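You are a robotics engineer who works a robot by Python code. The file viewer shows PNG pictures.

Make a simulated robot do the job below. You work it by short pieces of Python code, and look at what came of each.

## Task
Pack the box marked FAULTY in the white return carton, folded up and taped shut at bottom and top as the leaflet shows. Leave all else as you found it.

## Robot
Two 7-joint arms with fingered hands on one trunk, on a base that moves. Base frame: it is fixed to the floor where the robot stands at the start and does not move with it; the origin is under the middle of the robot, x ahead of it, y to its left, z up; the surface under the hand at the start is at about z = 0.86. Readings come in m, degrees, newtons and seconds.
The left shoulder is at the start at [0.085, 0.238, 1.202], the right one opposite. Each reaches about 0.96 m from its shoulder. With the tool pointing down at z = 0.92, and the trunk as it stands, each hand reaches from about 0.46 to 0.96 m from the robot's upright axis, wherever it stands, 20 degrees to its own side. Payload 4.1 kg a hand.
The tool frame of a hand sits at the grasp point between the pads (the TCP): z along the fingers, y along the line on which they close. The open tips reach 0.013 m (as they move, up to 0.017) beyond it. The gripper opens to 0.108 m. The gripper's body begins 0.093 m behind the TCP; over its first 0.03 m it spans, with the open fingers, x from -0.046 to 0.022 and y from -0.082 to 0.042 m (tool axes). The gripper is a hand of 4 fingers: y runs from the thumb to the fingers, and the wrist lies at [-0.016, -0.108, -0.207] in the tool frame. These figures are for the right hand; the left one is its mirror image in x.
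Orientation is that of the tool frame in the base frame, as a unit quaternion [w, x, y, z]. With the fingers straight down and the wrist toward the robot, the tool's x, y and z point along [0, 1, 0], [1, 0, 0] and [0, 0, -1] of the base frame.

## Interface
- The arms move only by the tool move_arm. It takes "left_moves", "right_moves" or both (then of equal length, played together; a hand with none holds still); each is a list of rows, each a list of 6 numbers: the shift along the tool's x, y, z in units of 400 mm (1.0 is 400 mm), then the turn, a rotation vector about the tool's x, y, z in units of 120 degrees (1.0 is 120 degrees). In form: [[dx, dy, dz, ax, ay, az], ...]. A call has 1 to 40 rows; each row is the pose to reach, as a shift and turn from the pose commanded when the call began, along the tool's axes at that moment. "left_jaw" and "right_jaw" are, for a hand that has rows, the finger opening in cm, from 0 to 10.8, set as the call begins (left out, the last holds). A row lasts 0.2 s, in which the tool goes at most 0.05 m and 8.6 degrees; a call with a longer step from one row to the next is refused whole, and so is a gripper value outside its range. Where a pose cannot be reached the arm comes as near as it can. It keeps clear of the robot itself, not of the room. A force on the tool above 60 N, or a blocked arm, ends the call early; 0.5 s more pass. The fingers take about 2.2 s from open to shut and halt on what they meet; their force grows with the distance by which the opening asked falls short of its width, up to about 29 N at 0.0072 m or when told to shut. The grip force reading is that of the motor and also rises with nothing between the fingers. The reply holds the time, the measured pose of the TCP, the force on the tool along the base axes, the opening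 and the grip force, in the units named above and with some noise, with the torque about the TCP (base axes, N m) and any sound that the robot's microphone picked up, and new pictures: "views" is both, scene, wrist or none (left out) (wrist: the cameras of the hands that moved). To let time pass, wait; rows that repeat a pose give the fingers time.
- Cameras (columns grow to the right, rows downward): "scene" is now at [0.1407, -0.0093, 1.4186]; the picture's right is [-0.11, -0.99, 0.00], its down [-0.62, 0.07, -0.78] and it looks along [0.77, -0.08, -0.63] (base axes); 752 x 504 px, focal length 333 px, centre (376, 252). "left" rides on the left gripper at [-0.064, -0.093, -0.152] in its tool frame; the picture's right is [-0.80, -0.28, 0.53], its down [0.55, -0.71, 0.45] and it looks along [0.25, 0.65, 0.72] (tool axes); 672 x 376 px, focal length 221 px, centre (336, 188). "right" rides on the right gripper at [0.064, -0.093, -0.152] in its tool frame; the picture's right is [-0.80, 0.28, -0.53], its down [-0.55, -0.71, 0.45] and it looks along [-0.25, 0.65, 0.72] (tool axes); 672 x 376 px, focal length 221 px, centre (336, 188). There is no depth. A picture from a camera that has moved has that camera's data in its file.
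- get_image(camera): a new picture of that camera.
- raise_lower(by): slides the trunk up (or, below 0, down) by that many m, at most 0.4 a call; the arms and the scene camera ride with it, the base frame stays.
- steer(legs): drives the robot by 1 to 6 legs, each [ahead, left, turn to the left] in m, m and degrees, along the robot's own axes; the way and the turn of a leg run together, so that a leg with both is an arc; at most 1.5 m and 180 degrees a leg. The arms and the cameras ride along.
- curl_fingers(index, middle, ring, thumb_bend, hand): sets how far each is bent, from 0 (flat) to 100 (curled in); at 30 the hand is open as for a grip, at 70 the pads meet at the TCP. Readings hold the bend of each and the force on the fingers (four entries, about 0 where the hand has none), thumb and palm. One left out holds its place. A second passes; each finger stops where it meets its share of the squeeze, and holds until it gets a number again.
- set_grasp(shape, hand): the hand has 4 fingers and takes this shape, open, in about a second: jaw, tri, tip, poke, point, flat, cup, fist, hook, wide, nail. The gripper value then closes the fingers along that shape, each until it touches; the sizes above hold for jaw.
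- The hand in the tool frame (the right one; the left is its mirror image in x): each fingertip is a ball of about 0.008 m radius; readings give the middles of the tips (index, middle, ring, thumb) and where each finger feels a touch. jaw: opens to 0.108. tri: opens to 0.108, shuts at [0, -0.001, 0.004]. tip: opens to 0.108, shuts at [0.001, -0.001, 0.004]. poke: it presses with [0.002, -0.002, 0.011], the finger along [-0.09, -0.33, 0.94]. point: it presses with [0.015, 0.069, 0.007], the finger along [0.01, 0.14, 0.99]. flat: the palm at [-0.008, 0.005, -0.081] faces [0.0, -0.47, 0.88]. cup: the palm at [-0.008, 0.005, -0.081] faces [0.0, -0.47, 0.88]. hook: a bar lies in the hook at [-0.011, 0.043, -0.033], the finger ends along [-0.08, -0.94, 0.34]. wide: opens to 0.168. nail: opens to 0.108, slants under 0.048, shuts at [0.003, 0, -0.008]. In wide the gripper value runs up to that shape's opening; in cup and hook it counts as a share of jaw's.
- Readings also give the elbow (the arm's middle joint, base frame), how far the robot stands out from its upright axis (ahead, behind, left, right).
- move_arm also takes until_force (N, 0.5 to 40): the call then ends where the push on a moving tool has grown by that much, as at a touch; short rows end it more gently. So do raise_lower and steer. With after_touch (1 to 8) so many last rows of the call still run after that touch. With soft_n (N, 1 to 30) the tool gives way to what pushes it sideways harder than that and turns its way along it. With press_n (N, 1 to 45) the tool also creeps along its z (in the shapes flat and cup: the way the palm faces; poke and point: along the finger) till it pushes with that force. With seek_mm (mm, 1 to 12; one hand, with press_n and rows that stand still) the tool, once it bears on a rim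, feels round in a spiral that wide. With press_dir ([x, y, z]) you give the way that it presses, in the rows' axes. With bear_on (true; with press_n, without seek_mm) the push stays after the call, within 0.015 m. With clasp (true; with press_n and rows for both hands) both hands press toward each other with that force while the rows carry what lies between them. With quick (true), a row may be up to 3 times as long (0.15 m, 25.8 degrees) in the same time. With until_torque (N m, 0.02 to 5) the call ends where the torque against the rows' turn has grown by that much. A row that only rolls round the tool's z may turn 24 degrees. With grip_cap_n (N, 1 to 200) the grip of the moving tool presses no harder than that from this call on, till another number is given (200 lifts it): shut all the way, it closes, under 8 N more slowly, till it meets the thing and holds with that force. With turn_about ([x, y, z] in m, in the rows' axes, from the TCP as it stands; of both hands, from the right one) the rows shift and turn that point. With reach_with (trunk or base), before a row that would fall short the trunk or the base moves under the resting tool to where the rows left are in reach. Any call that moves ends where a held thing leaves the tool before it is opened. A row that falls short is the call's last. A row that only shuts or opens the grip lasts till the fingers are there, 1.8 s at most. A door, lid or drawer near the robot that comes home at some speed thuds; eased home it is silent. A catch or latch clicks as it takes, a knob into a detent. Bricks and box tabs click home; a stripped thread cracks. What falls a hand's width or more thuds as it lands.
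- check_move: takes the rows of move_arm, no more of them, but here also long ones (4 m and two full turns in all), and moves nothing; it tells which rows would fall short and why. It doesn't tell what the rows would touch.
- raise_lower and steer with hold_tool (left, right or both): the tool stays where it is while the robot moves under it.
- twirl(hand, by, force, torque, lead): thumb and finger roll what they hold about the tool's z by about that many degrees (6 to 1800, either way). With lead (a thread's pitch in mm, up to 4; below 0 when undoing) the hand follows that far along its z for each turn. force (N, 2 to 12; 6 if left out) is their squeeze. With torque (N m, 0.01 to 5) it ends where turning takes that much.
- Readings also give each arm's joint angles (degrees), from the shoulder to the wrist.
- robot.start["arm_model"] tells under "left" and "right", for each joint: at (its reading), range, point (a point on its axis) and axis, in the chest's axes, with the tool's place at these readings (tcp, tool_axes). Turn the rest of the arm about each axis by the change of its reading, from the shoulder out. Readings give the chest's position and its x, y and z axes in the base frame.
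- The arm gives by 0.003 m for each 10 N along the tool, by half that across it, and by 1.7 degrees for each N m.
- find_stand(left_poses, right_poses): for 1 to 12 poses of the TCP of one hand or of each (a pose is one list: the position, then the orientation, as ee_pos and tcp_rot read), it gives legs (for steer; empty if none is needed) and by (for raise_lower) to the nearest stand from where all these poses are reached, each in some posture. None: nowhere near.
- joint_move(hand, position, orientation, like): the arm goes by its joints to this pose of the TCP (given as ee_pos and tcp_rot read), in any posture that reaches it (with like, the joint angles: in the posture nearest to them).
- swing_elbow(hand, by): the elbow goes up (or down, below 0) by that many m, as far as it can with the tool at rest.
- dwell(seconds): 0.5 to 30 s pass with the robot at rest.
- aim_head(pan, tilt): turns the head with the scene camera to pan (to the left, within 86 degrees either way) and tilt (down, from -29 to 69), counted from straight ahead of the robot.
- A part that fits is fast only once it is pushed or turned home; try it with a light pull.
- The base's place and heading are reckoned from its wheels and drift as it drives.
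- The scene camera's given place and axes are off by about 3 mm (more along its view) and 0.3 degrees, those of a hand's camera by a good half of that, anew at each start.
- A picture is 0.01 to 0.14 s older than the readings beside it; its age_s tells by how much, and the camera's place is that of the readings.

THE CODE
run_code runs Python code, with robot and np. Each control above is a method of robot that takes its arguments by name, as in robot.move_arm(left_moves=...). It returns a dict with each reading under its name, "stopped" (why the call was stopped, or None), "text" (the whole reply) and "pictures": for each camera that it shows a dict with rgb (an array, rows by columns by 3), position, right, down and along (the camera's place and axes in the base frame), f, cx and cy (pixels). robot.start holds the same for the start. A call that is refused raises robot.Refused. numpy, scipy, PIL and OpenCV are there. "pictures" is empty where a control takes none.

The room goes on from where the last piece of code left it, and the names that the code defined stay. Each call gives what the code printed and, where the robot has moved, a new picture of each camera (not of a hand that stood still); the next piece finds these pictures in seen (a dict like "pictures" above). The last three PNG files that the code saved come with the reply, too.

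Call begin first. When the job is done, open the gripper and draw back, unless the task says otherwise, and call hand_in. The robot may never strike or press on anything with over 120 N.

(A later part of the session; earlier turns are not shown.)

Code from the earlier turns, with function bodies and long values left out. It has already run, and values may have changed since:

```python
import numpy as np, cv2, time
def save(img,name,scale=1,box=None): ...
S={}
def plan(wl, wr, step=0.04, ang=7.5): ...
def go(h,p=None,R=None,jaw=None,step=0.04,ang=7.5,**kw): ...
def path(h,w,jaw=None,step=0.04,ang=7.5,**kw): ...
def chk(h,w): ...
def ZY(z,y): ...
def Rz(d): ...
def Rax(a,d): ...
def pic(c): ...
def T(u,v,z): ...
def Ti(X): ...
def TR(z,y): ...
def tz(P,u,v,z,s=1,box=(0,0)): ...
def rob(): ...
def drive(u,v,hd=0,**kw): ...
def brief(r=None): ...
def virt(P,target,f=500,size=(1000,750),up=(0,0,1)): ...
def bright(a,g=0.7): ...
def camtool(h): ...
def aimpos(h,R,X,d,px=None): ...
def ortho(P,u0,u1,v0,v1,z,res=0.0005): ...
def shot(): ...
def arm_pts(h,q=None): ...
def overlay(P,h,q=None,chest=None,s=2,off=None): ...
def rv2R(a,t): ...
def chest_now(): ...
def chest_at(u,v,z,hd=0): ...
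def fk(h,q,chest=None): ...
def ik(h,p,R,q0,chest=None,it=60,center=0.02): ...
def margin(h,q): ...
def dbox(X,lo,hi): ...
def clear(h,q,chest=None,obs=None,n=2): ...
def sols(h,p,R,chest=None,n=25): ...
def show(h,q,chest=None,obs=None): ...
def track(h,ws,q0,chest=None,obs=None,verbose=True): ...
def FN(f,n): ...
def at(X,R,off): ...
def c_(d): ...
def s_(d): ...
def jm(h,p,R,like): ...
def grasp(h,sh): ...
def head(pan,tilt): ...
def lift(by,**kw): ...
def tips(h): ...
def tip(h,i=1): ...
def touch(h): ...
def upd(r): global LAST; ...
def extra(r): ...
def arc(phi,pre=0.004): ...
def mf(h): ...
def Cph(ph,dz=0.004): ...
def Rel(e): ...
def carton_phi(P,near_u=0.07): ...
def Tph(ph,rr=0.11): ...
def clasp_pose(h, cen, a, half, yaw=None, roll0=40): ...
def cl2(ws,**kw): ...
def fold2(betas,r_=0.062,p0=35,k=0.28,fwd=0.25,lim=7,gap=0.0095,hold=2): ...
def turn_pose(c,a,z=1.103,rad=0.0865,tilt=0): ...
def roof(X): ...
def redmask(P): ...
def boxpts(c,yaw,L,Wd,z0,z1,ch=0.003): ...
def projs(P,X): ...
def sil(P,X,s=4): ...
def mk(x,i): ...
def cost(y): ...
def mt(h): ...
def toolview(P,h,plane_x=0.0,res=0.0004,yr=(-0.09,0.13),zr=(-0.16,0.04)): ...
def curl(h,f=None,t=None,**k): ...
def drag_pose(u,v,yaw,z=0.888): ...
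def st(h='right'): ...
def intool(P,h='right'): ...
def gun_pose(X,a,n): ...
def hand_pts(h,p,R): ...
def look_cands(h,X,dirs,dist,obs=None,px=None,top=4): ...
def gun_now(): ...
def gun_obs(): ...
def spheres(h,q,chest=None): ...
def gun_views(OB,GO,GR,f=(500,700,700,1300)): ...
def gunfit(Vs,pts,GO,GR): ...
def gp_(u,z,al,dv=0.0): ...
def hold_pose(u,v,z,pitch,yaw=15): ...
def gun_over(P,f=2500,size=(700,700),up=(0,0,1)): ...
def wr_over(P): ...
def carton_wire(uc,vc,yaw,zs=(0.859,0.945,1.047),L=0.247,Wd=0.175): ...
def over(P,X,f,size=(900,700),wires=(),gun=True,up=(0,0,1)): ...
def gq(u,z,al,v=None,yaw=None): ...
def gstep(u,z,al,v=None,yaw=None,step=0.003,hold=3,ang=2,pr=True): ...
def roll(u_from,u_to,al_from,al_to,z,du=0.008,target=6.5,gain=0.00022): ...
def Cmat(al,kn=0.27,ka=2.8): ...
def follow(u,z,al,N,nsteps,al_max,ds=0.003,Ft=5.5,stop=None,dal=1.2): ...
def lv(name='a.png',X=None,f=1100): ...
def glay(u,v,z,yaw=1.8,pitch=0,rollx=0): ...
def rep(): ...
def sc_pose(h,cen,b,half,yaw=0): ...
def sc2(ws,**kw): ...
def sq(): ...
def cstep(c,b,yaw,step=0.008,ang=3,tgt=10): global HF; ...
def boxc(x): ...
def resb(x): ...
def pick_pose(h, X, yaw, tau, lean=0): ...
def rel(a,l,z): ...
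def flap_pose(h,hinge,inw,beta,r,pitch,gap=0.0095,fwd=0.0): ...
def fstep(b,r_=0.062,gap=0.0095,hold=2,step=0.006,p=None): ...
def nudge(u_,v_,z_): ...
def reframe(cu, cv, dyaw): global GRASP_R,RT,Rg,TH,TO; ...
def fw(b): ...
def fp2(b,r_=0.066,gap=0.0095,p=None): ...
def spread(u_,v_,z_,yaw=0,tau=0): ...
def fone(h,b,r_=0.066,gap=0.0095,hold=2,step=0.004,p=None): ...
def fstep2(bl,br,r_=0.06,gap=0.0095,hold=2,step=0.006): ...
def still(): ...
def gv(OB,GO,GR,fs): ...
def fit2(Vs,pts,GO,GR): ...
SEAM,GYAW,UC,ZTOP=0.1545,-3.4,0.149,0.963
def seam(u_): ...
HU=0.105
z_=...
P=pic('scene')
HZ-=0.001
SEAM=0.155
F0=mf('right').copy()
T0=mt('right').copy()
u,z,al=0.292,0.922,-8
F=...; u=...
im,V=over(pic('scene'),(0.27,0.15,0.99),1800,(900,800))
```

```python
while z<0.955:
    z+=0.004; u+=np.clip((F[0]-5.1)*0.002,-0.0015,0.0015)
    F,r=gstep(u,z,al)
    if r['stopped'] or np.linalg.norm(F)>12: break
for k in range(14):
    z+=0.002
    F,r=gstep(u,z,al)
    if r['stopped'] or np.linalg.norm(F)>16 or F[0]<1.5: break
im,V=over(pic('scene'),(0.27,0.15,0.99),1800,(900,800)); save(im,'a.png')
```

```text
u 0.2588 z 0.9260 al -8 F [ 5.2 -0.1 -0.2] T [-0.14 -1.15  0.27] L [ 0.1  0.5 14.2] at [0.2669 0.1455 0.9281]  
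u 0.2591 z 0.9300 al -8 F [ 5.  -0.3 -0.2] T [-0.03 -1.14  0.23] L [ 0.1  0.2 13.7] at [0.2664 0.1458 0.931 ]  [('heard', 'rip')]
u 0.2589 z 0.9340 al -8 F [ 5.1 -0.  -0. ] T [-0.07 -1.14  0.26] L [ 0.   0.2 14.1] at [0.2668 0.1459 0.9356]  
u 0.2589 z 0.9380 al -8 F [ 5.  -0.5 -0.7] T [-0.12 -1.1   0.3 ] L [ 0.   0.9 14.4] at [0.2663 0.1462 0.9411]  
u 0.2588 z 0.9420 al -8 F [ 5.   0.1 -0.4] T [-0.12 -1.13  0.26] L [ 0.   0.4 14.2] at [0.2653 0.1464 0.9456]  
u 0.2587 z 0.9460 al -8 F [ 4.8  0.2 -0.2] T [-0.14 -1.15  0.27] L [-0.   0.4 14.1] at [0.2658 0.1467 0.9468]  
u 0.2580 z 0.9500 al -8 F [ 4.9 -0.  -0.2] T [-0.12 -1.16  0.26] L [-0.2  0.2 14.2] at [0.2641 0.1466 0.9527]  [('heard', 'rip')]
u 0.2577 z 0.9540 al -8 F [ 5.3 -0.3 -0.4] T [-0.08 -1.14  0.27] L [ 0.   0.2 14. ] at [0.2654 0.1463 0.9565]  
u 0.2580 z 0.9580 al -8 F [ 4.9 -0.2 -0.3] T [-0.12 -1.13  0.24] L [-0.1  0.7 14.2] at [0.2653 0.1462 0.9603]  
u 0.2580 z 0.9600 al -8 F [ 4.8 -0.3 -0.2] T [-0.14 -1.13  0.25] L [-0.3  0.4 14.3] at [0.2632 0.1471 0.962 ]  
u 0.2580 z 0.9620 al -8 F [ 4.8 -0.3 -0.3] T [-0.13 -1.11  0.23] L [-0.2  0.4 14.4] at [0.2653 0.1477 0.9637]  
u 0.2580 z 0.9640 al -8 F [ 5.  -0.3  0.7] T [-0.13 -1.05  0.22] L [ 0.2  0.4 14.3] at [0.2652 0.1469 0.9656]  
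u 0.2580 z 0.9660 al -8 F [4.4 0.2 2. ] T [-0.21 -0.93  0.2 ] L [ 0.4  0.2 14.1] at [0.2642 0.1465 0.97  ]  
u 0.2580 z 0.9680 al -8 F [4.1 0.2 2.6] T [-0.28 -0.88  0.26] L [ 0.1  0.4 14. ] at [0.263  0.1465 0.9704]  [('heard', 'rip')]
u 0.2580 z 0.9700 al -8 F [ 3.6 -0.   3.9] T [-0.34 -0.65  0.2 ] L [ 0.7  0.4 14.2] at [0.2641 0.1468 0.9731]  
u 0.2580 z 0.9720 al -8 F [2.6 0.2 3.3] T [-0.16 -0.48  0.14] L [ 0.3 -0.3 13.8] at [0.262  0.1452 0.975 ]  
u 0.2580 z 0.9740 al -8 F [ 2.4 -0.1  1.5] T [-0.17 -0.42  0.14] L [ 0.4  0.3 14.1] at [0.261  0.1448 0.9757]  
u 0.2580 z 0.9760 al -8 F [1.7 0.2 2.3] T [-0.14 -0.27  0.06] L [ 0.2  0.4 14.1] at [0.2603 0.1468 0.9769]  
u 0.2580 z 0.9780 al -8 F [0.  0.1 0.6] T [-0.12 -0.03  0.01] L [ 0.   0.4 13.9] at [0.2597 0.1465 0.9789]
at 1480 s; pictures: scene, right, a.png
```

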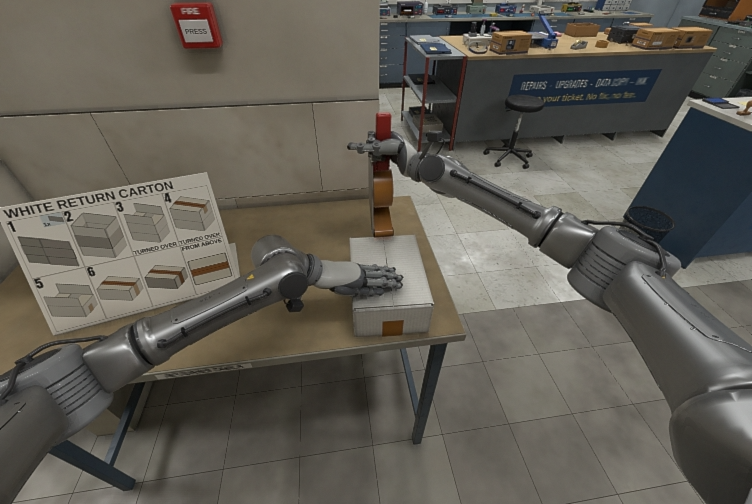

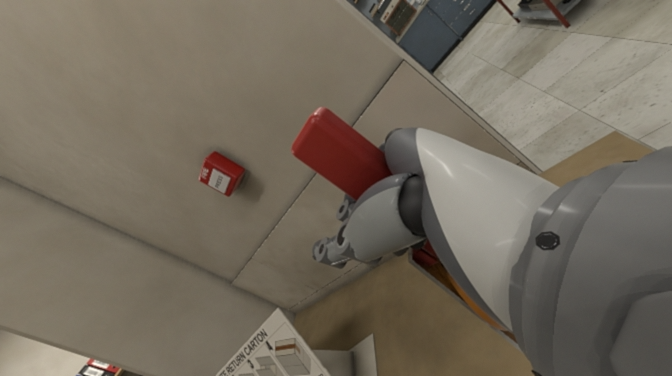

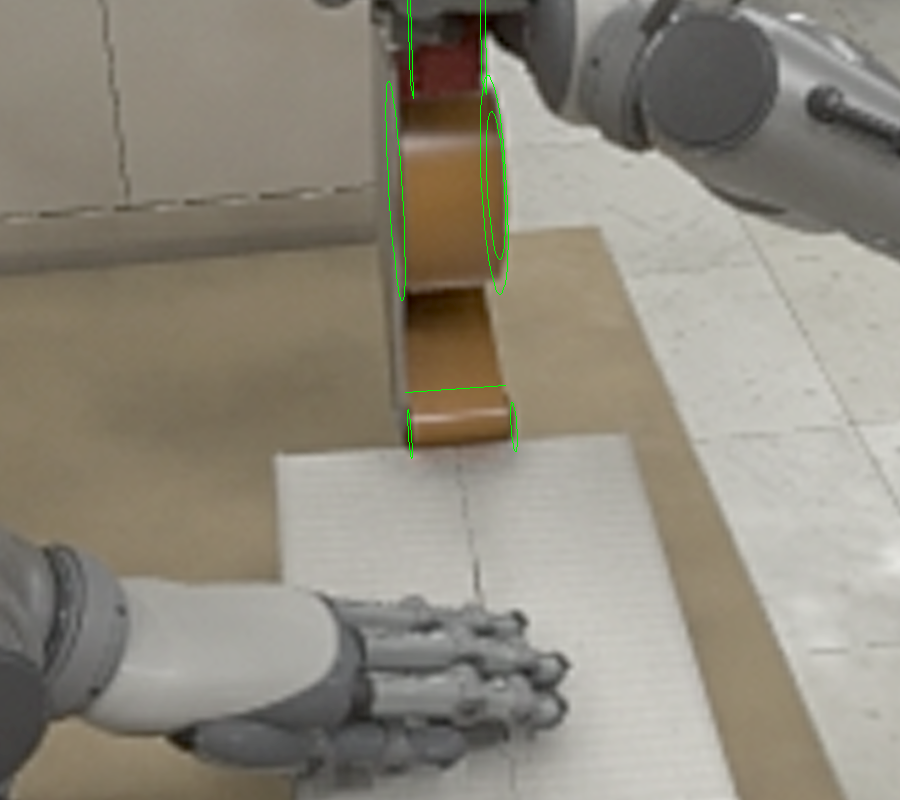

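```python
for k in range(6):
    z-=0.001
    F,r=gstep(u,z,al)
    if F[2]>5.5: break
u,z,al=roll(u,0.172,al,4,z)
P=pic('scene'); im,V=over(P,(0.2,0.15,0.99),1800,(900,800),gun=False); save(im,'a.png')
```

```text
u 0.2580 z 0.9770 al -8 F [ 1.2 -0.1  2.6] T [-0.21 -0.06  0.08] L [ 0.1  0.  14.2] at [0.2619 0.1469 0.9781]  
u 0.2580 z 0.9760 al -8 F [2.  0.2 3.5] T [-0.23 -0.36  0.14] L [ 0.4  0.1 13.9] at [0.2621 0.1463 0.9773]  
u 0.2580 z 0.9750 al -8 F [ 2.  -0.1  2.4] T [-0.21 -0.38  0.12] L [-0.1  0.6 14. ] at [0.2634 0.1471 0.9755]  
u 0.2580 z 0.9740 al -8 F [ 2.  -0.5  1.7] T [-0.18 -0.43  0.13] L [ 0.3 -0.  14.3] at [0.2633 0.147  0.9756]  
u 0.2580 z 0.9730 al -8 F [2.3 0.3 2.2] T [-0.21 -0.41  0.13] L [ 0.   0.7 14. ] at [0.2637 0.148  0.9749]  
u 0.2580 z 0.9720 al -8 F [ 2.9 -0.1  4.8] T [-0.31 -0.44  0.11] L [ 0.2  0.3 14.2] at [0.2637 0.1479 0.9746]  
u 0.2502 z 0.9720 al -7 F [ 4.8 -0.2  4. ] T [-0.27 -0.92  0.24] L [-0.   0.5 14.4] at [0.2571 0.1459 0.9753]  
u 0.2424 z 0.9714 al -6 F [ 6.2 -0.3  4. ] T [-0.36 -1.32  0.39] L [ 0.1 -0.6 14.1] at [0.2528 0.1473 0.9761]  
u 0.2345 z 0.9709 al -5 F [ 6.9 -0.2  7.4] T [-0.47 -1.6   0.37] L [-0.4  1.  14.3] at [0.2469 0.1467 0.9764]  
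u 0.2267 z 0.9711 al -4 F [ 1.2  0.  12.7] T [-0.74  0.13  0.1 ] L [ 0.6 -1.1 14.1] at [0.2277 0.146  0.9791]  [('heard', 'rip')]
u 0.2189 z 0.9724 al -3 F [ 1.  -0.4 10.4] T [-0.73  0.13  0.08] L [ 0.5  0.6 13.4] at [0.2201 0.1463 0.9776]  [('heard', 'rip')]
u 0.2111 z 0.9733 al -1 F [ 0.8 -0.6  7.6] T [-0.54  0.12  0.01] L [ 0.6  0.3 13.7] at [0.2135 0.1487 0.9782]  
u 0.2033 z 0.9735 al -0 F [ 0.7 -0.5  7.3] T [-0.52  0.06  0.03] L [ 0.4  0.6 13.6] at [0.2057 0.1488 0.9781]  
u 0.1955 z 0.9737 al 1 F [ 1.2 -0.2  7.6] T [-0.54  0.06  0.04] L [ 0.8  0.2 13.8] at [0.1967 0.15   0.9779]  [('heard', 'rip')]
u 0.1876 z 0.9740 al 2 F [ 0.7 -0.1  8.1] T [-0.53 -0.03  0.08] L [ 0.3  0.  14.2] at [0.1866 0.1487 0.9776]  
u 0.1798 z 0.9743 al 3 F [0.8 0.  6.3] T [-0.45 -0.01  0.03] L [ 0.4  0.7 13.4] at [0.1792 0.1491 0.9784]  [('heard', 'rip')]
u 0.1720 z 0.9743 al 4 F [0.3 0.2 6.6] T [-0.39 -0.04  0.06] L [ 0.3  0.5 14. ] at [0.1719 0.1487 0.9775]
at 1503 s; pictures: scene, right, a.png
```

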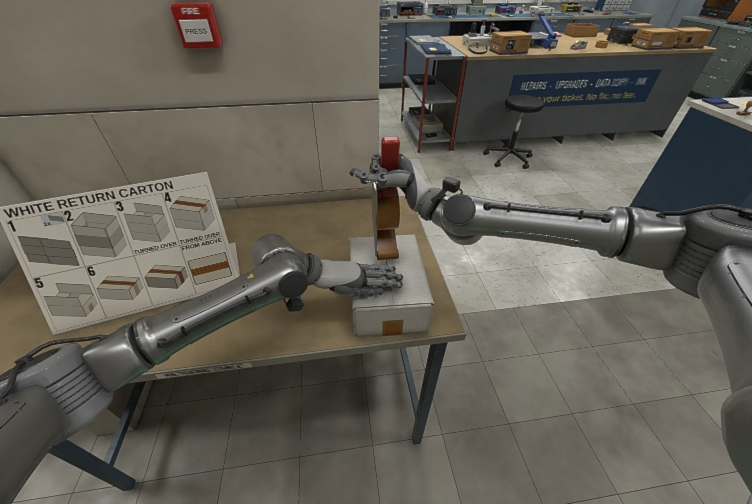

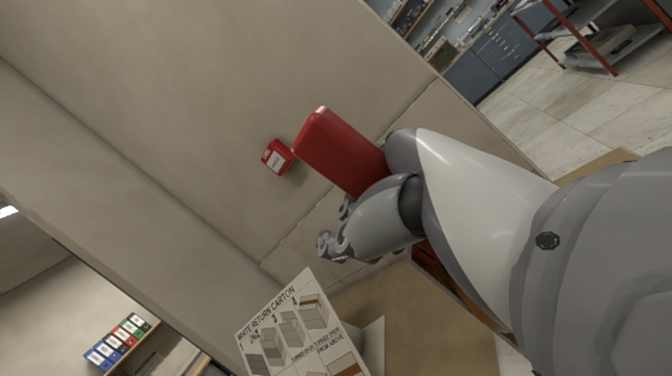

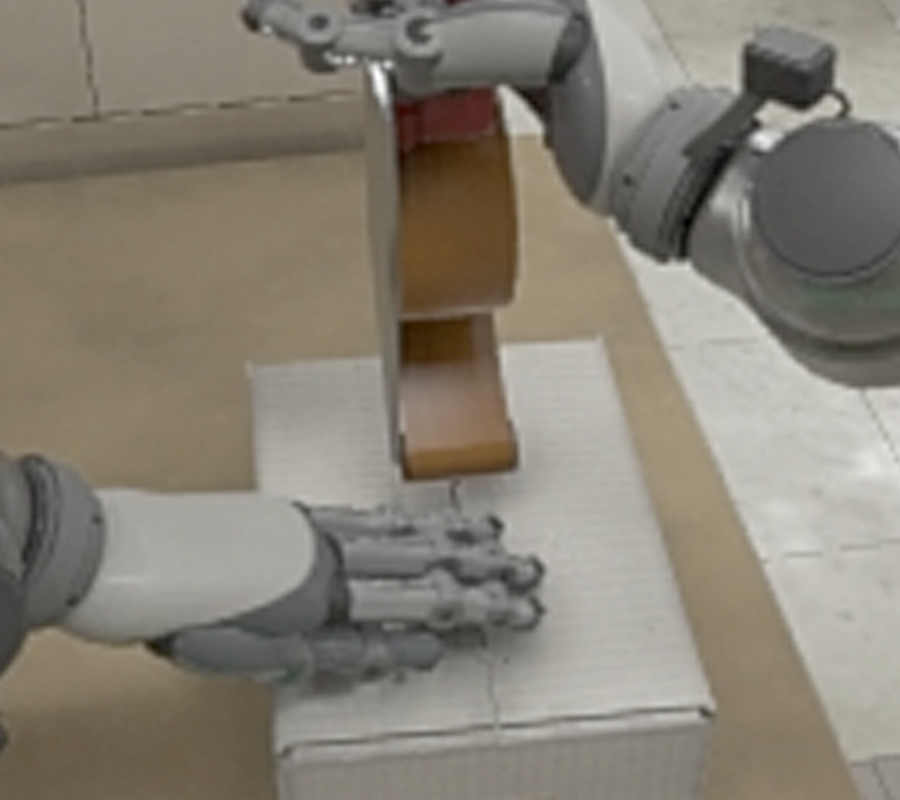

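```python
z-=0.0012; F,r=gstep(u,z,al)
r=go('left',*hold_pose(HU,seam(HU)-0.019,0.975,19.5,12),step=0.004,hold=2,keep=True,quiet=True); print(mf('left'),mf('right')-F0)
r=path('left',[hold_pose(HU,seam(HU)+0.0,0.995,22,12),hold_pose(0.125,seam(0.125)+0.063,0.995,36,7)],step=0.01,ang=3,hold=1,keep=True,quiet=True)
for z_ in (0.975,0.969,0.965,0.961,0.958,0.955,0.953):
    r=go('left',*hold_pose(0.125,seam(0.125)+0.063,z_,36,7),step=0.004,hold=3,keep=True,quiet=True); print(z_,mf('left').round(1),S['left_finger forces'],(mf('right')-F0).round(1))
    if mf('left')[2]>13.5 or r['stopped']: break
HZ=z_
P=pic('scene'); im,V=over(P,(0.15,0.15,0.99),1800,(900,800),gun=False); save(im,'a.png')
```

```text
u 0.1720 z 0.9731 al 4 F [0.6 1.  9.2] T [-0.65 -0.01  0.05] L [ 1.1 -0.9 13.8] at [0.1736 0.1498 0.9777]  
[ 0.06 -0.27  0.06] [ 0.22  0.24 10.29]
0.975 [-0.   0.1 -0.2] [0.0, 0.0, 0.0, 0.1, 0.1, 0.1] [ 0.5  0.6 10.6]
0.969 [ 0.1 -0.2 -0.5] [0.0, 0.0, 0.1, 0.1, 0.0, 0.0] [ 0.1  0.3 10.7]
0.965 [-0.   0.1  0. ] [0.0, 0.4, 0.0, 0.0, 0.1, 0.0] [ 0.3  0.3 10.8]
0.961 [-0.5  0.8  3.4] [0.0, 3.1, 0.1, 0.0, 0.0, 0.0] [ 0.4  0.5 10.4]
0.958 [-0.4  1.5  6.1] [0.0, 5.7, 0.0, 0.1, 0.1, 0.0] [ 0.3  0.2 10.1]
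0.955 [-1.   3.1  7.8] [0.0, 7.5, 0.0, 0.0, 0.0, 0.0] [0.5 0.1 9.7]
0.953 [-1.1  2.4  9.4] [0.0, 9.9, 0.0, 0.0, 0.0, 0.0] [0.4 0.2 9.7]
at 1518 s; pictures: scene, left, a.png
```

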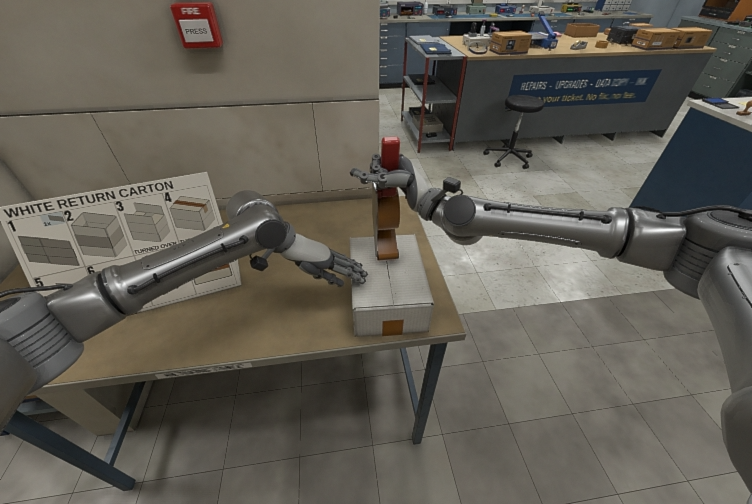

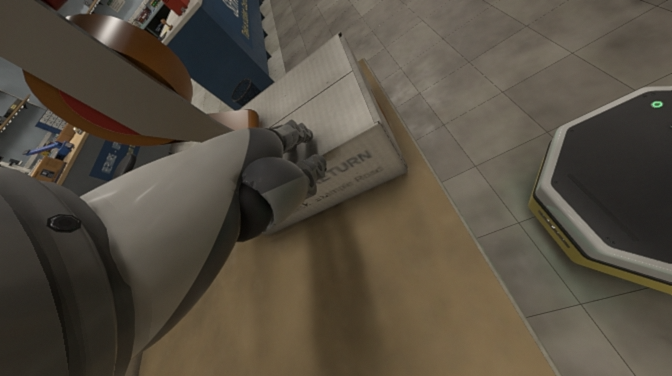

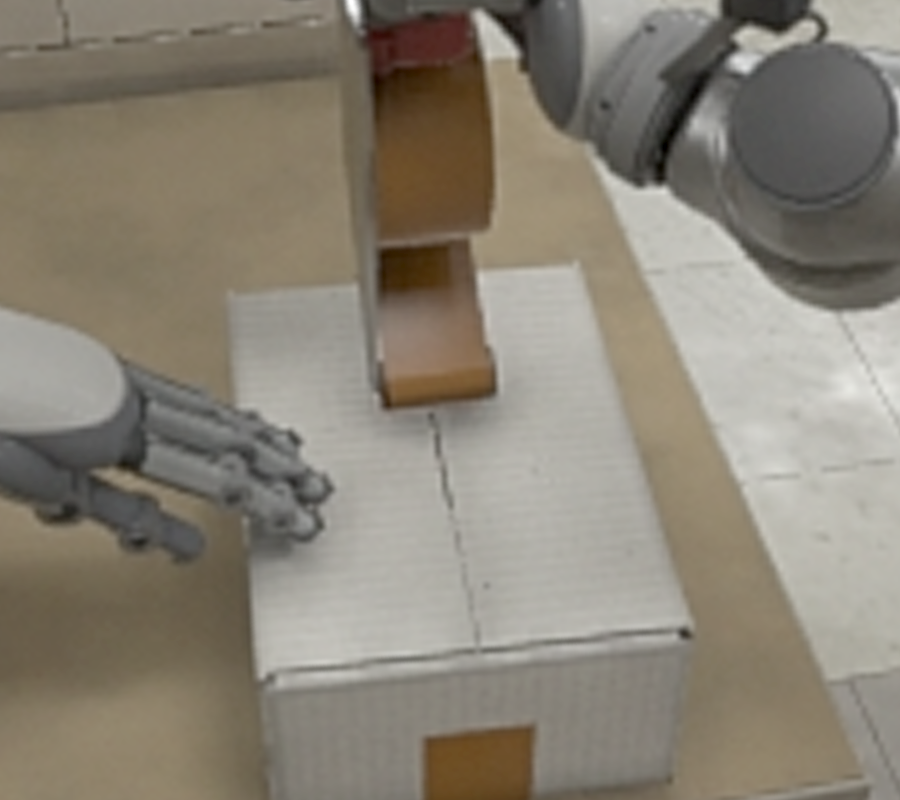

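```python
for z_ in (0.951,0.949,0.947):
    r=go('left',*hold_pose(0.125,seam(0.125)+0.063,z_,36,7),step=0.004,hold=3,keep=True,quiet=True); print(z_,mf('left').round(1),S['left_finger forces'])
    if mf('left')[2]>13.5 or r['stopped']: break
HZ=z_; SEAM=0.1565
u,z,al=roll(u,0.10,al,20,z,target=7.5)
u,z,al=roll(u,0.045,al,34,z,target=7)
P=pic('scene'); im,V=over(P,(0.1,0.15,0.98),1800,(900,800),gun=False); save(np.hstack([im[100:700,100:800],lv(X=T(0.04,0.16,0.96))]),'a.png'); print(S['right_joint angles'])
```

```text
0.951 [-0.8  2.1 12.3] [0.1, 11.9, 0.0, 0.0, 0.1, 0.0]
0.949 [-1.4  3.9 14. ] [0.1, 13.8, 0.0, 0.0, 0.1, 0.0]
u 0.1640 z 0.9731 al 6 F [0.9 0.1 9.5] T [-0.62 -0.18  0.01] L [-1.5  2.8 14.6] at [0.1662 0.1501 0.9772]  
u 0.1560 z 0.9735 al 8 F [1.  0.2 9.6] T [-0.53 -0.22  0.1 ] L [-1.2  2.  13.9] at [0.1579 0.1509 0.9769]  [('heard', 'rip')]
u 0.1480 z 0.9741 al 9 F [0.7 0.1 6.4] T [-0.41 -0.16  0.05] L [-1.3  2.7 14.8] at [0.15   0.1517 0.9768]  
u 0.1400 z 0.9738 al 11 F [-0.1 -0.3  6.8] T [-0.58 -0.03 -0.01] L [-0.9  1.9 14.6] at [0.14   0.1544 0.9766]  [('heard', 'rip')]
u 0.1320 z 0.9736 al 13 F [ 0.3 -0.5  7.9] T [-0.55 -0.29  0.04] L [-1.1  1.5 14.6] at [0.135  0.1539 0.9766]  
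u 0.1240 z 0.9737 al 15 F [0.3 0.3 5.4] T [-0.34 -0.11  0.05] L [-1.1  1.  14.7] at [0.1262 0.1544 0.9774]  
u 0.1160 z 0.9731 al 16 F [-0.4 -0.2  7.3] T [-0.45 -0.18  0.02] L [-0.9  1.6 14.5] at [0.1196 0.1553 0.9761]  [('heard', 'rip')]
u 0.1080 z 0.9730 al 18 F [0.6 0.  5.8] T [-0.36 -0.26  0.01] L [-0.7  1.6 14.6] at [0.1105 0.1557 0.9757]  
u 0.1000 z 0.9725 al 20 F [0.3 0.5 7.1] T [-0.43 -0.42  0.07] L [-0.7  1.3 14.6] at [0.1033 0.1559 0.9757]  
u 0.0921 z 0.9723 al 22 F [0.4 0.3 6.8] T [-0.48 -0.37  0.01] L [-1.   0.9 14.6] at [0.0947 0.1576 0.9764]  [('heard', 'rip')]
u 0.0843 z 0.9723 al 24 F [0.4 0.4 5.7] T [-0.36 -0.32  0.05] L [-0.8  1.3 14.7] at [0.0868 0.1565 0.9755]  
u 0.0764 z 0.9718 al 26 F [ 0.3 -0.5  6.4] T [-0.47 -0.3   0.01] L [-1.3  1.8 14.3] at [0.0805 0.1586 0.9749]  [('heard', 'rip')]
u 0.0686 z 0.9715 al 28 F [0.  0.2 5.1] T [-0.31 -0.28  0.02] L [-1.2  1.1 14.9] at [0.0722 0.1579 0.9737]  
u 0.0607 z 0.9707 al 30 F [-0.   0.1  5.4] T [-0.38 -0.38  0.  ] L [-0.5  1.3 14.7] at [0.0652 0.1593 0.9738]  
u 0.0529 z 0.9699 al 32 F [ 0.  -0.1  6.3] T [-0.39 -0.5   0.04] L [-0.5  1.8 14.4] at [0.057  0.1597 0.9736]  [('heard', 'rip')]
u 0.0450 z 0.9695 al 34 F [0.2 0.4 6.6] T [-0.4  -0.53  0.04] L [-0.7  0.3 14.4] at [0.0478 0.1594 0.9726]  
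[38.8, 60.7, -73.1, 135.0, 88.5, 46.2, 15.0]
at 1548 s; pictures: scene, right, a.png
```

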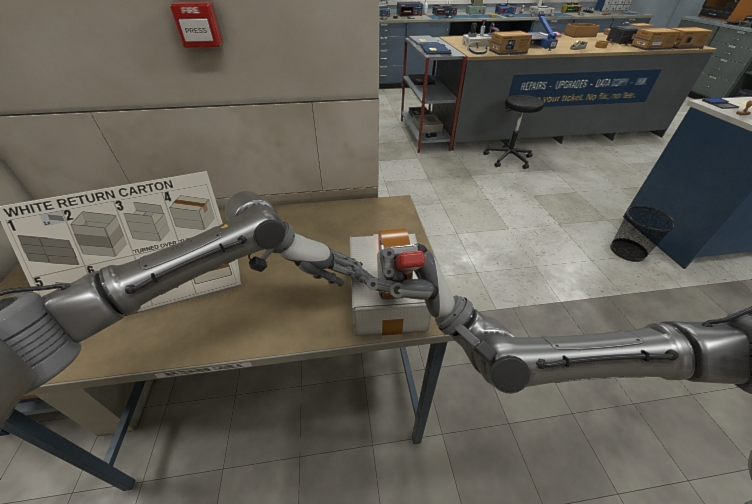

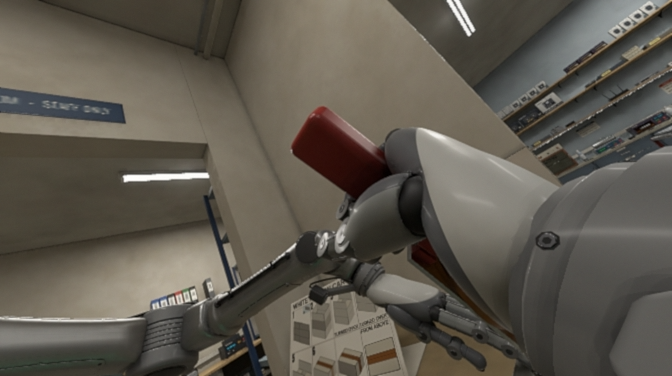

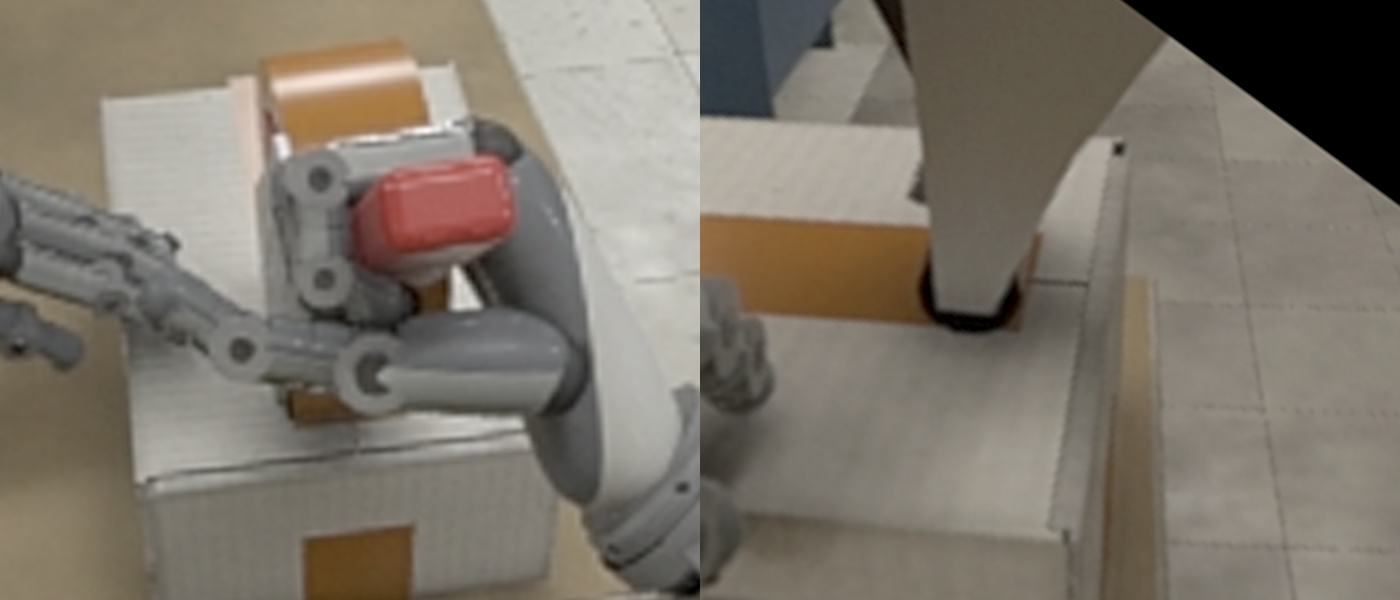

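```python
u,z,al=roll(u,0.021,al,38,z,du=0.006,target=6.5)
save(lv(X=T(0.03,0.16,0.96)),'a.png')
```

```text
u 0.0390 z 0.9693 al 35 F [-0.  -0.3  5.8] T [-0.39 -0.54  0.01] L [-0.7  1.5 14. ] at [0.0421 0.1598 0.971 ]  
u 0.0330 z 0.9688 al 36 F [ 0.1 -0.4  5.9] T [-0.44 -0.46 -0.04] L [-1.   0.7 14.3] at [0.0365 0.1607 0.973 ]  [('heard', 'rip')]
u 0.0270 z 0.9685 al 37 F [ 0.4 -0.2  6.2] T [-0.35 -0.55  0.04] L [-1.   1.6 14.8] at [0.0309 0.1613 0.972 ]  
u 0.0210 z 0.9683 al 38 F [0.6 0.5 5.7] T [-0.37 -0.54  0.01] L [-0.2  0.9 14.2] at [0.0247 0.1614 0.9735]
at 1554 s; pictures: scene, right, a.png
```

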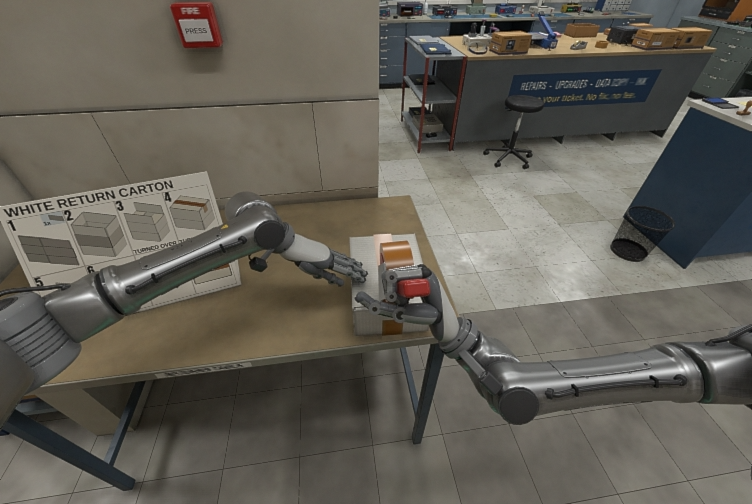

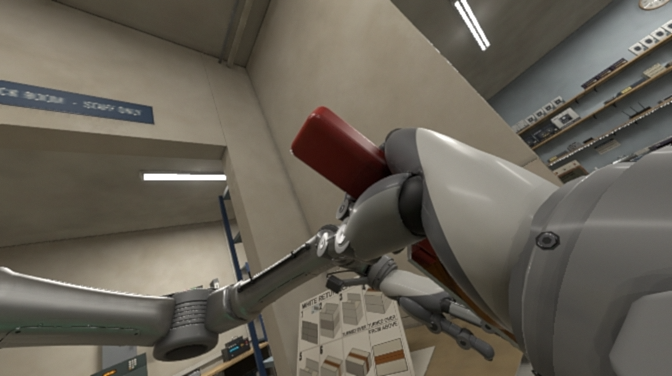

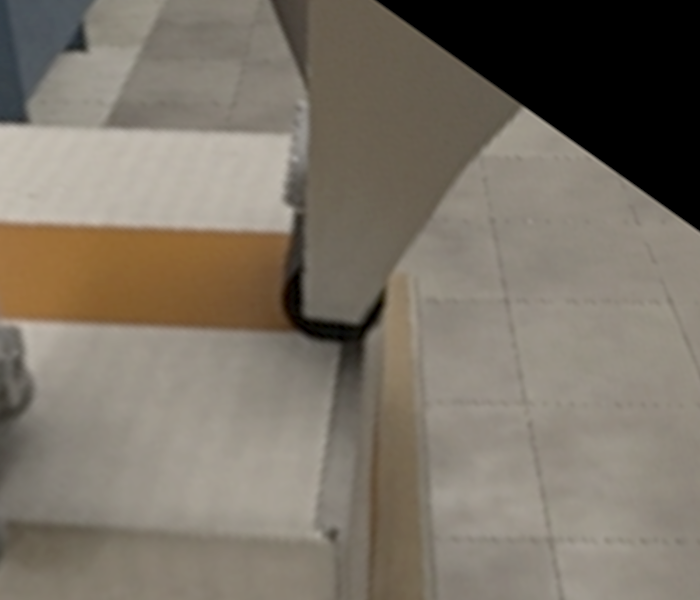

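```python
for u,z,al in ((0.0185,0.9698,39),(0.0165,0.9715,42),(0.012,0.972,47),(0.006,0.963,52),(0.006,0.949,56)):
    F,r=gstep(u,z,al)
ims=[lv(X=T(0.02,0.16,0.95))]
for k in range(16):
    u+=0.002
    if F[0]<-0.9: z+=0.0017
    F,r=gstep(u,z,al)
    if F[0]<-4.9 or r['stopped']: break
ims.append(lv(X=T(0.02,0.16,0.95))); save(np.hstack(ims),'a.png')
```

```text
u 0.0185 z 0.9698 al 39 F [-2.1  0.6  5.1] T [-0.29  0.27 -0.19] L [-0.2  1.3 13.9] at [0.0165 0.1623 0.9702]  
u 0.0165 z 0.9715 al 42 F [-0.5  0.2  0.1] T [0.01 0.36 0.02] L [-1.   1.  14.2] at [0.0169 0.1639 0.9713]  
u 0.0120 z 0.9720 al 47 F [-0.1  0.1 -0.3] T [0.02 0.41 0.01] L [-0.7  0.8 14.3] at [0.0151 0.1642 0.9707]  
u 0.0060 z 0.9630 al 52 F [-0.3  0.   0.2] T [ 0.03  0.42 -0.01] L [-0.7  0.6 14.8] at [0.0081 0.1633 0.9615]  
u 0.0060 z 0.9490 al 56 F [-0.1  0.2 -0.1] T [-0.01  0.37  0.05] L [-0.8  1.2 14.6] at [0.0096 0.1662 0.9465]  
u 0.0080 z 0.9490 al 56 F [-0.8  0.3  0.2] T [ 0.01  0.5  -0.04] L [-0.7  1.5 14.8] at [0.0101 0.166  0.9473]  
u 0.0100 z 0.9490 al 56 F [-1.3  0.2  0.2] T [ 0.02  0.64 -0.14] L [-0.4 -0.1 14.1] at [0.0109 0.1643 0.9475]  
u 0.0120 z 0.9507 al 56 F [-2.3  0.5 -0.3] T [ 0.05  0.75 -0.2 ] L [-0.4  0.3 14.7] at [0.013  0.1649 0.9485]  
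u 0.0140 z 0.9524 al 56 F [-3.6  0.7 -0.4] T [ 0.08  0.91 -0.21] L [-0.6  0.6 14.4] at [0.0135 0.1626 0.9491]  
u 0.0160 z 0.9541 al 56 F [-4.6  0.6  0.3] T [ 0.07  1.02 -0.3 ] L [-0.2  0.2 14.7] at [0.0162 0.1646 0.9513]  [('heard', 'rip')]
u 0.0180 z 0.9558 al 56 F [-5.   0.4 -0.4] T [ 0.07  1.11 -0.32] L [-0.3  1.2 14.4] at [0.0154 0.1627 0.952 ]
at 1571 s; pictures: scene, right, a.png
```

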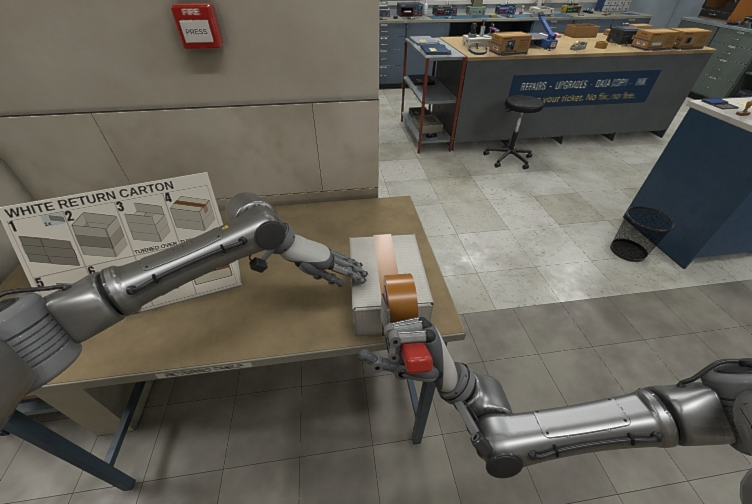

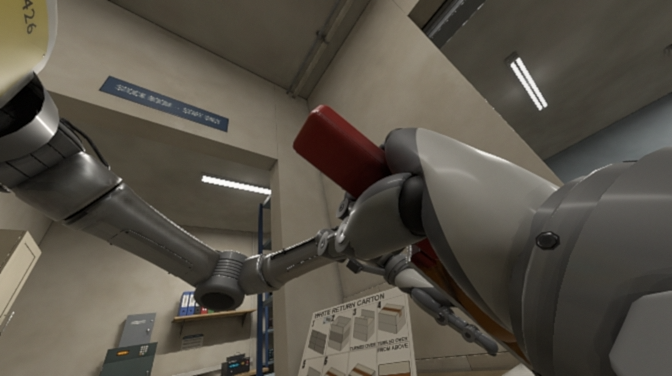

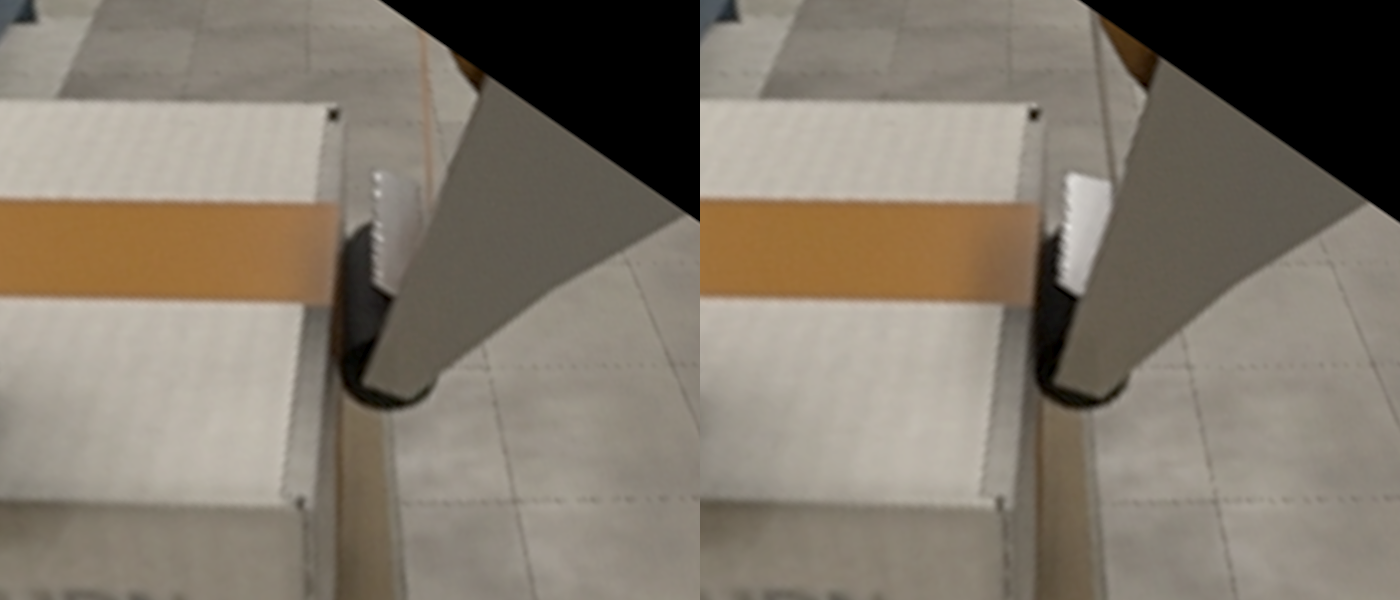

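```python
while z>0.9215:
    z-=0.0039
    u+=np.clip((5.5+F[0])*0.0008,-0.0015,0.0015)
    F,r=gstep(u,z,al)
    if r['stopped'] or np.linalg.norm(F)>10 or F[0]>-2 or r.get('heard')=='snap': break
ims=[lv(X=T(0.02,0.16,0.94))]
cut=r.get('heard')=='snap'
if not cut and F[0]<-3:
  for k in range(10):
    al-=2
    u+=0.0006+np.clip((5.5+F[0])*0.001,-0.002,0.002)
    F,r=gstep(u,z,al,ang=1.0)
    if 'snap' in str(r.get('heard')): cut=True; break
    if r['stopped'] or np.linalg.norm(F)>10: break
print('cut',cut)
if cut:
    F,r=gstep(u-0.03,z-0.005,al,step=0.006)
    F,r=gstep(-0.035,0.925,52,step=0.008); ims.append(lv(X=T(0.0,0.16,0.94)))
save(np.hstack(ims),'a.png')
```

```text
u 0.0184 z 0.9519 al 56 F [-5.6  0.5  0.5] T [-0.01  1.1  -0.38] L [ 0.1  0.6 14.5] at [0.0169 0.1623 0.9474]  [('heard', 'rip')]
u 0.0183 z 0.9480 al 56 F [-5.2  0.8  0.6] T [-0.01  1.13 -0.38] L [ 0.   0.1 14.6] at [0.0176 0.1633 0.9441]  
u 0.0185 z 0.9441 al 56 F [-5.3  0.7  0.8] T [ 0.02  1.1  -0.35] L [-0.1  0.1 14. ] at [0.0159 0.1619 0.9403]  
u 0.0187 z 0.9402 al 56 F [-5.9  0.3  0.5] T [ 0.    1.18 -0.36] L [-0.2  0.9 14.5] at [0.0166 0.1623 0.9359]  
u 0.0184 z 0.9363 al 56 F [-5.4  0.6  0.7] T [ 0.01  1.11 -0.34] L [ 0.1  0.5 14.2] at [0.0165 0.1623 0.9323]  
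u 0.0185 z 0.9324 al 56 F [-5.3  0.8  0.1] T [-0.01  1.14 -0.39] L [-0.1  1.3 14.2] at [0.0173 0.1626 0.9289]  [('heard', 'rip')]
u 0.0186 z 0.9285 al 56 F [-4.8  0.1 -0.3] T [ 0.02  1.09 -0.34] L [ 0.1 -0.3 14. ] at [0.0173 0.1624 0.9239]  
u 0.0192 z 0.9246 al 56 F [-5.3  0.6  0.4] T [ 0.01  1.1  -0.35] L [ 0.1  0.3 14.6] at [0.0175 0.1614 0.9213]  
u 0.0193 z 0.9207 al 56 F [-6.1  0.9  0. ] T [ 0.    1.18 -0.37] L [-0.   0.3 14.5] at [0.017  0.1621 0.9174]  [('heard', 'snap, rip')]
u 0.0193 z 0.9207 al 54 F [-4.   0.3 -0.2] T [ 0.04  1.15 -0.28] L [-0.2  0.6 14.2] at [0.017  0.1622 0.9167]  
u 0.0214 z 0.9207 al 52 F [-5.1  0.  -0.1] T [ 0.01  1.18 -0.32] L [-0.2 -0.2 14.1] at [0.0188 0.1633 0.9161]  
u 0.0224 z 0.9207 al 50 F [-5.2  0.7  0.1] T [ 0.05  1.32 -0.3 ] L [ 0.1  0.8 14.4] at [0.0186 0.1632 0.9158]  
u 0.0232 z 0.9207 al 48 F [-5.9  0.3  0.1] T [ 0.07  1.42 -0.32] L [-0.3  0.4 14.4] at [0.0204 0.162  0.9153]  
u 0.0235 z 0.9207 al 46 F [-5.3  0.6 -0.1] T [ 0.08  1.42 -0.25] L [-0.1  0.7 14.3] at [0.0203 0.1636 0.9145]  
u 0.0243 z 0.9207 al 44 F [-6.2  0.7  0.2] T [ 0.11  1.36 -0.24] L [-0.3  0.3 14.6] at [0.0215 0.1645 0.9151]  [('heard', 'snap')]
cut True
u -0.0057 z 0.9157 al 44 F [-0.2  0.2  0. ] T [-0.01  0.35 -0.03] L [-0.6  1.3 14.7] at [-0.0033  0.1658  0.9158]  
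u -0.0350 z 0.9250 al 52 F [-0.3  0.2  0. ] T [-0.    0.39  0.  ] L [-0.8  0.9 14.8] at [-0.0321  0.1671  0.9237]
at 1594 s; pictures: scene, right, a.png
```

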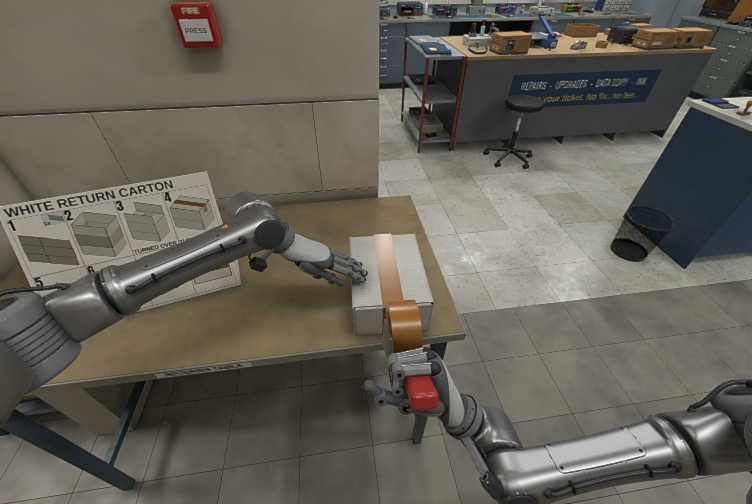

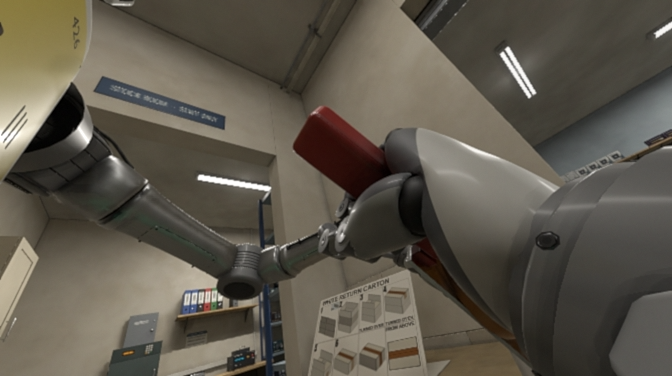

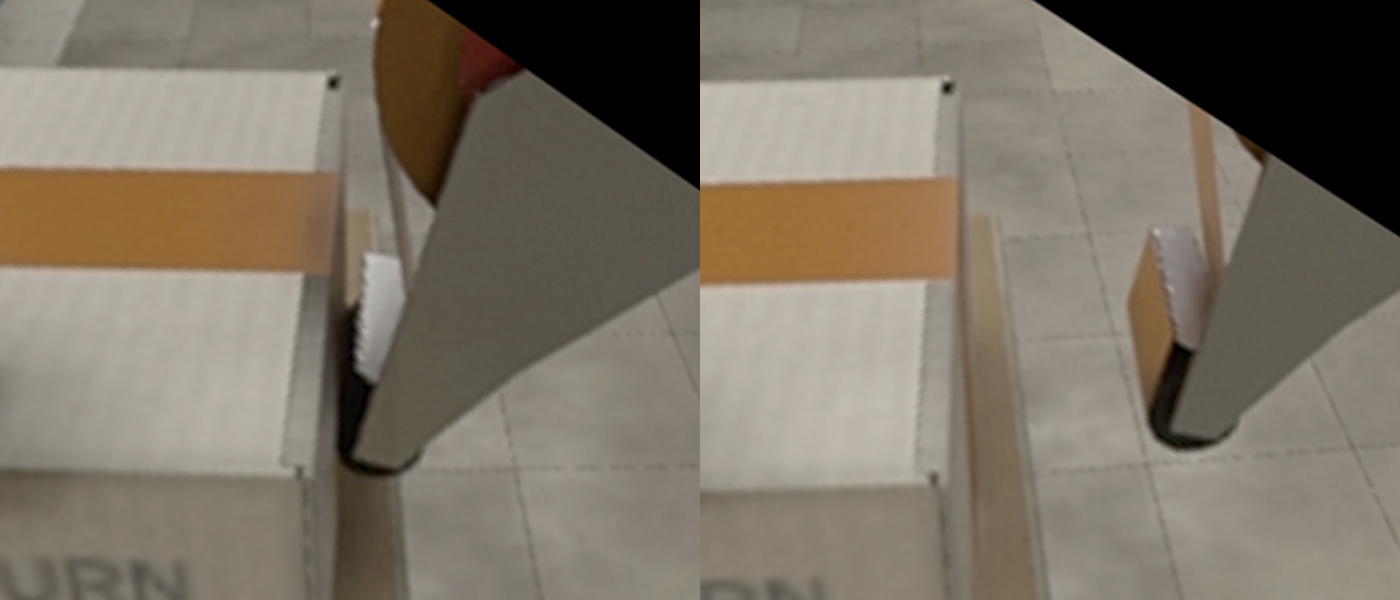

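```python
F,r=gstep(-0.05,0.96,55,v=0.10,step=0.012)
F,r=gstep(-0.03,1.02,55,v=0.0,step=0.015)
r=go('left',*hold_pose(0.125,seam(0.125)+0.063,0.98,36,7),step=0.005,hold=2,keep=True,quiet=True); print(mf('left'))
r=go('left',*hold_pose(0.08,0.32,1.08,36,7),step=0.02,hold=2,keep=True,quiet=True)
P=pic('scene'); save(bright(virt(P,T(0.1,0.16,0.94),1900,(1100,1000))['rgb']),'a.png'); save(ortho(P,-0.04,0.34,0.0,0.32,0.963,0.0004),'b.png')
```

```text
u -0.0500 z 0.9600 al 55 F [-0.6 -0.2  0.5] T [0.01 0.38 0.03] L [-0.5  0.2 14.2] at [-0.0485  0.1009  0.9576]  
u -0.0300 z 1.0200 al 55 F [0.  0.2 0.4] T [ 0.03  0.42 -0.02] L [-0.1  1.5 14.2] at [-0.0279 -0.0005  1.0178]  
[-0.04  0.19  0.02]
at 1603 s; pictures: scene, right, left, a.png, b.png
```

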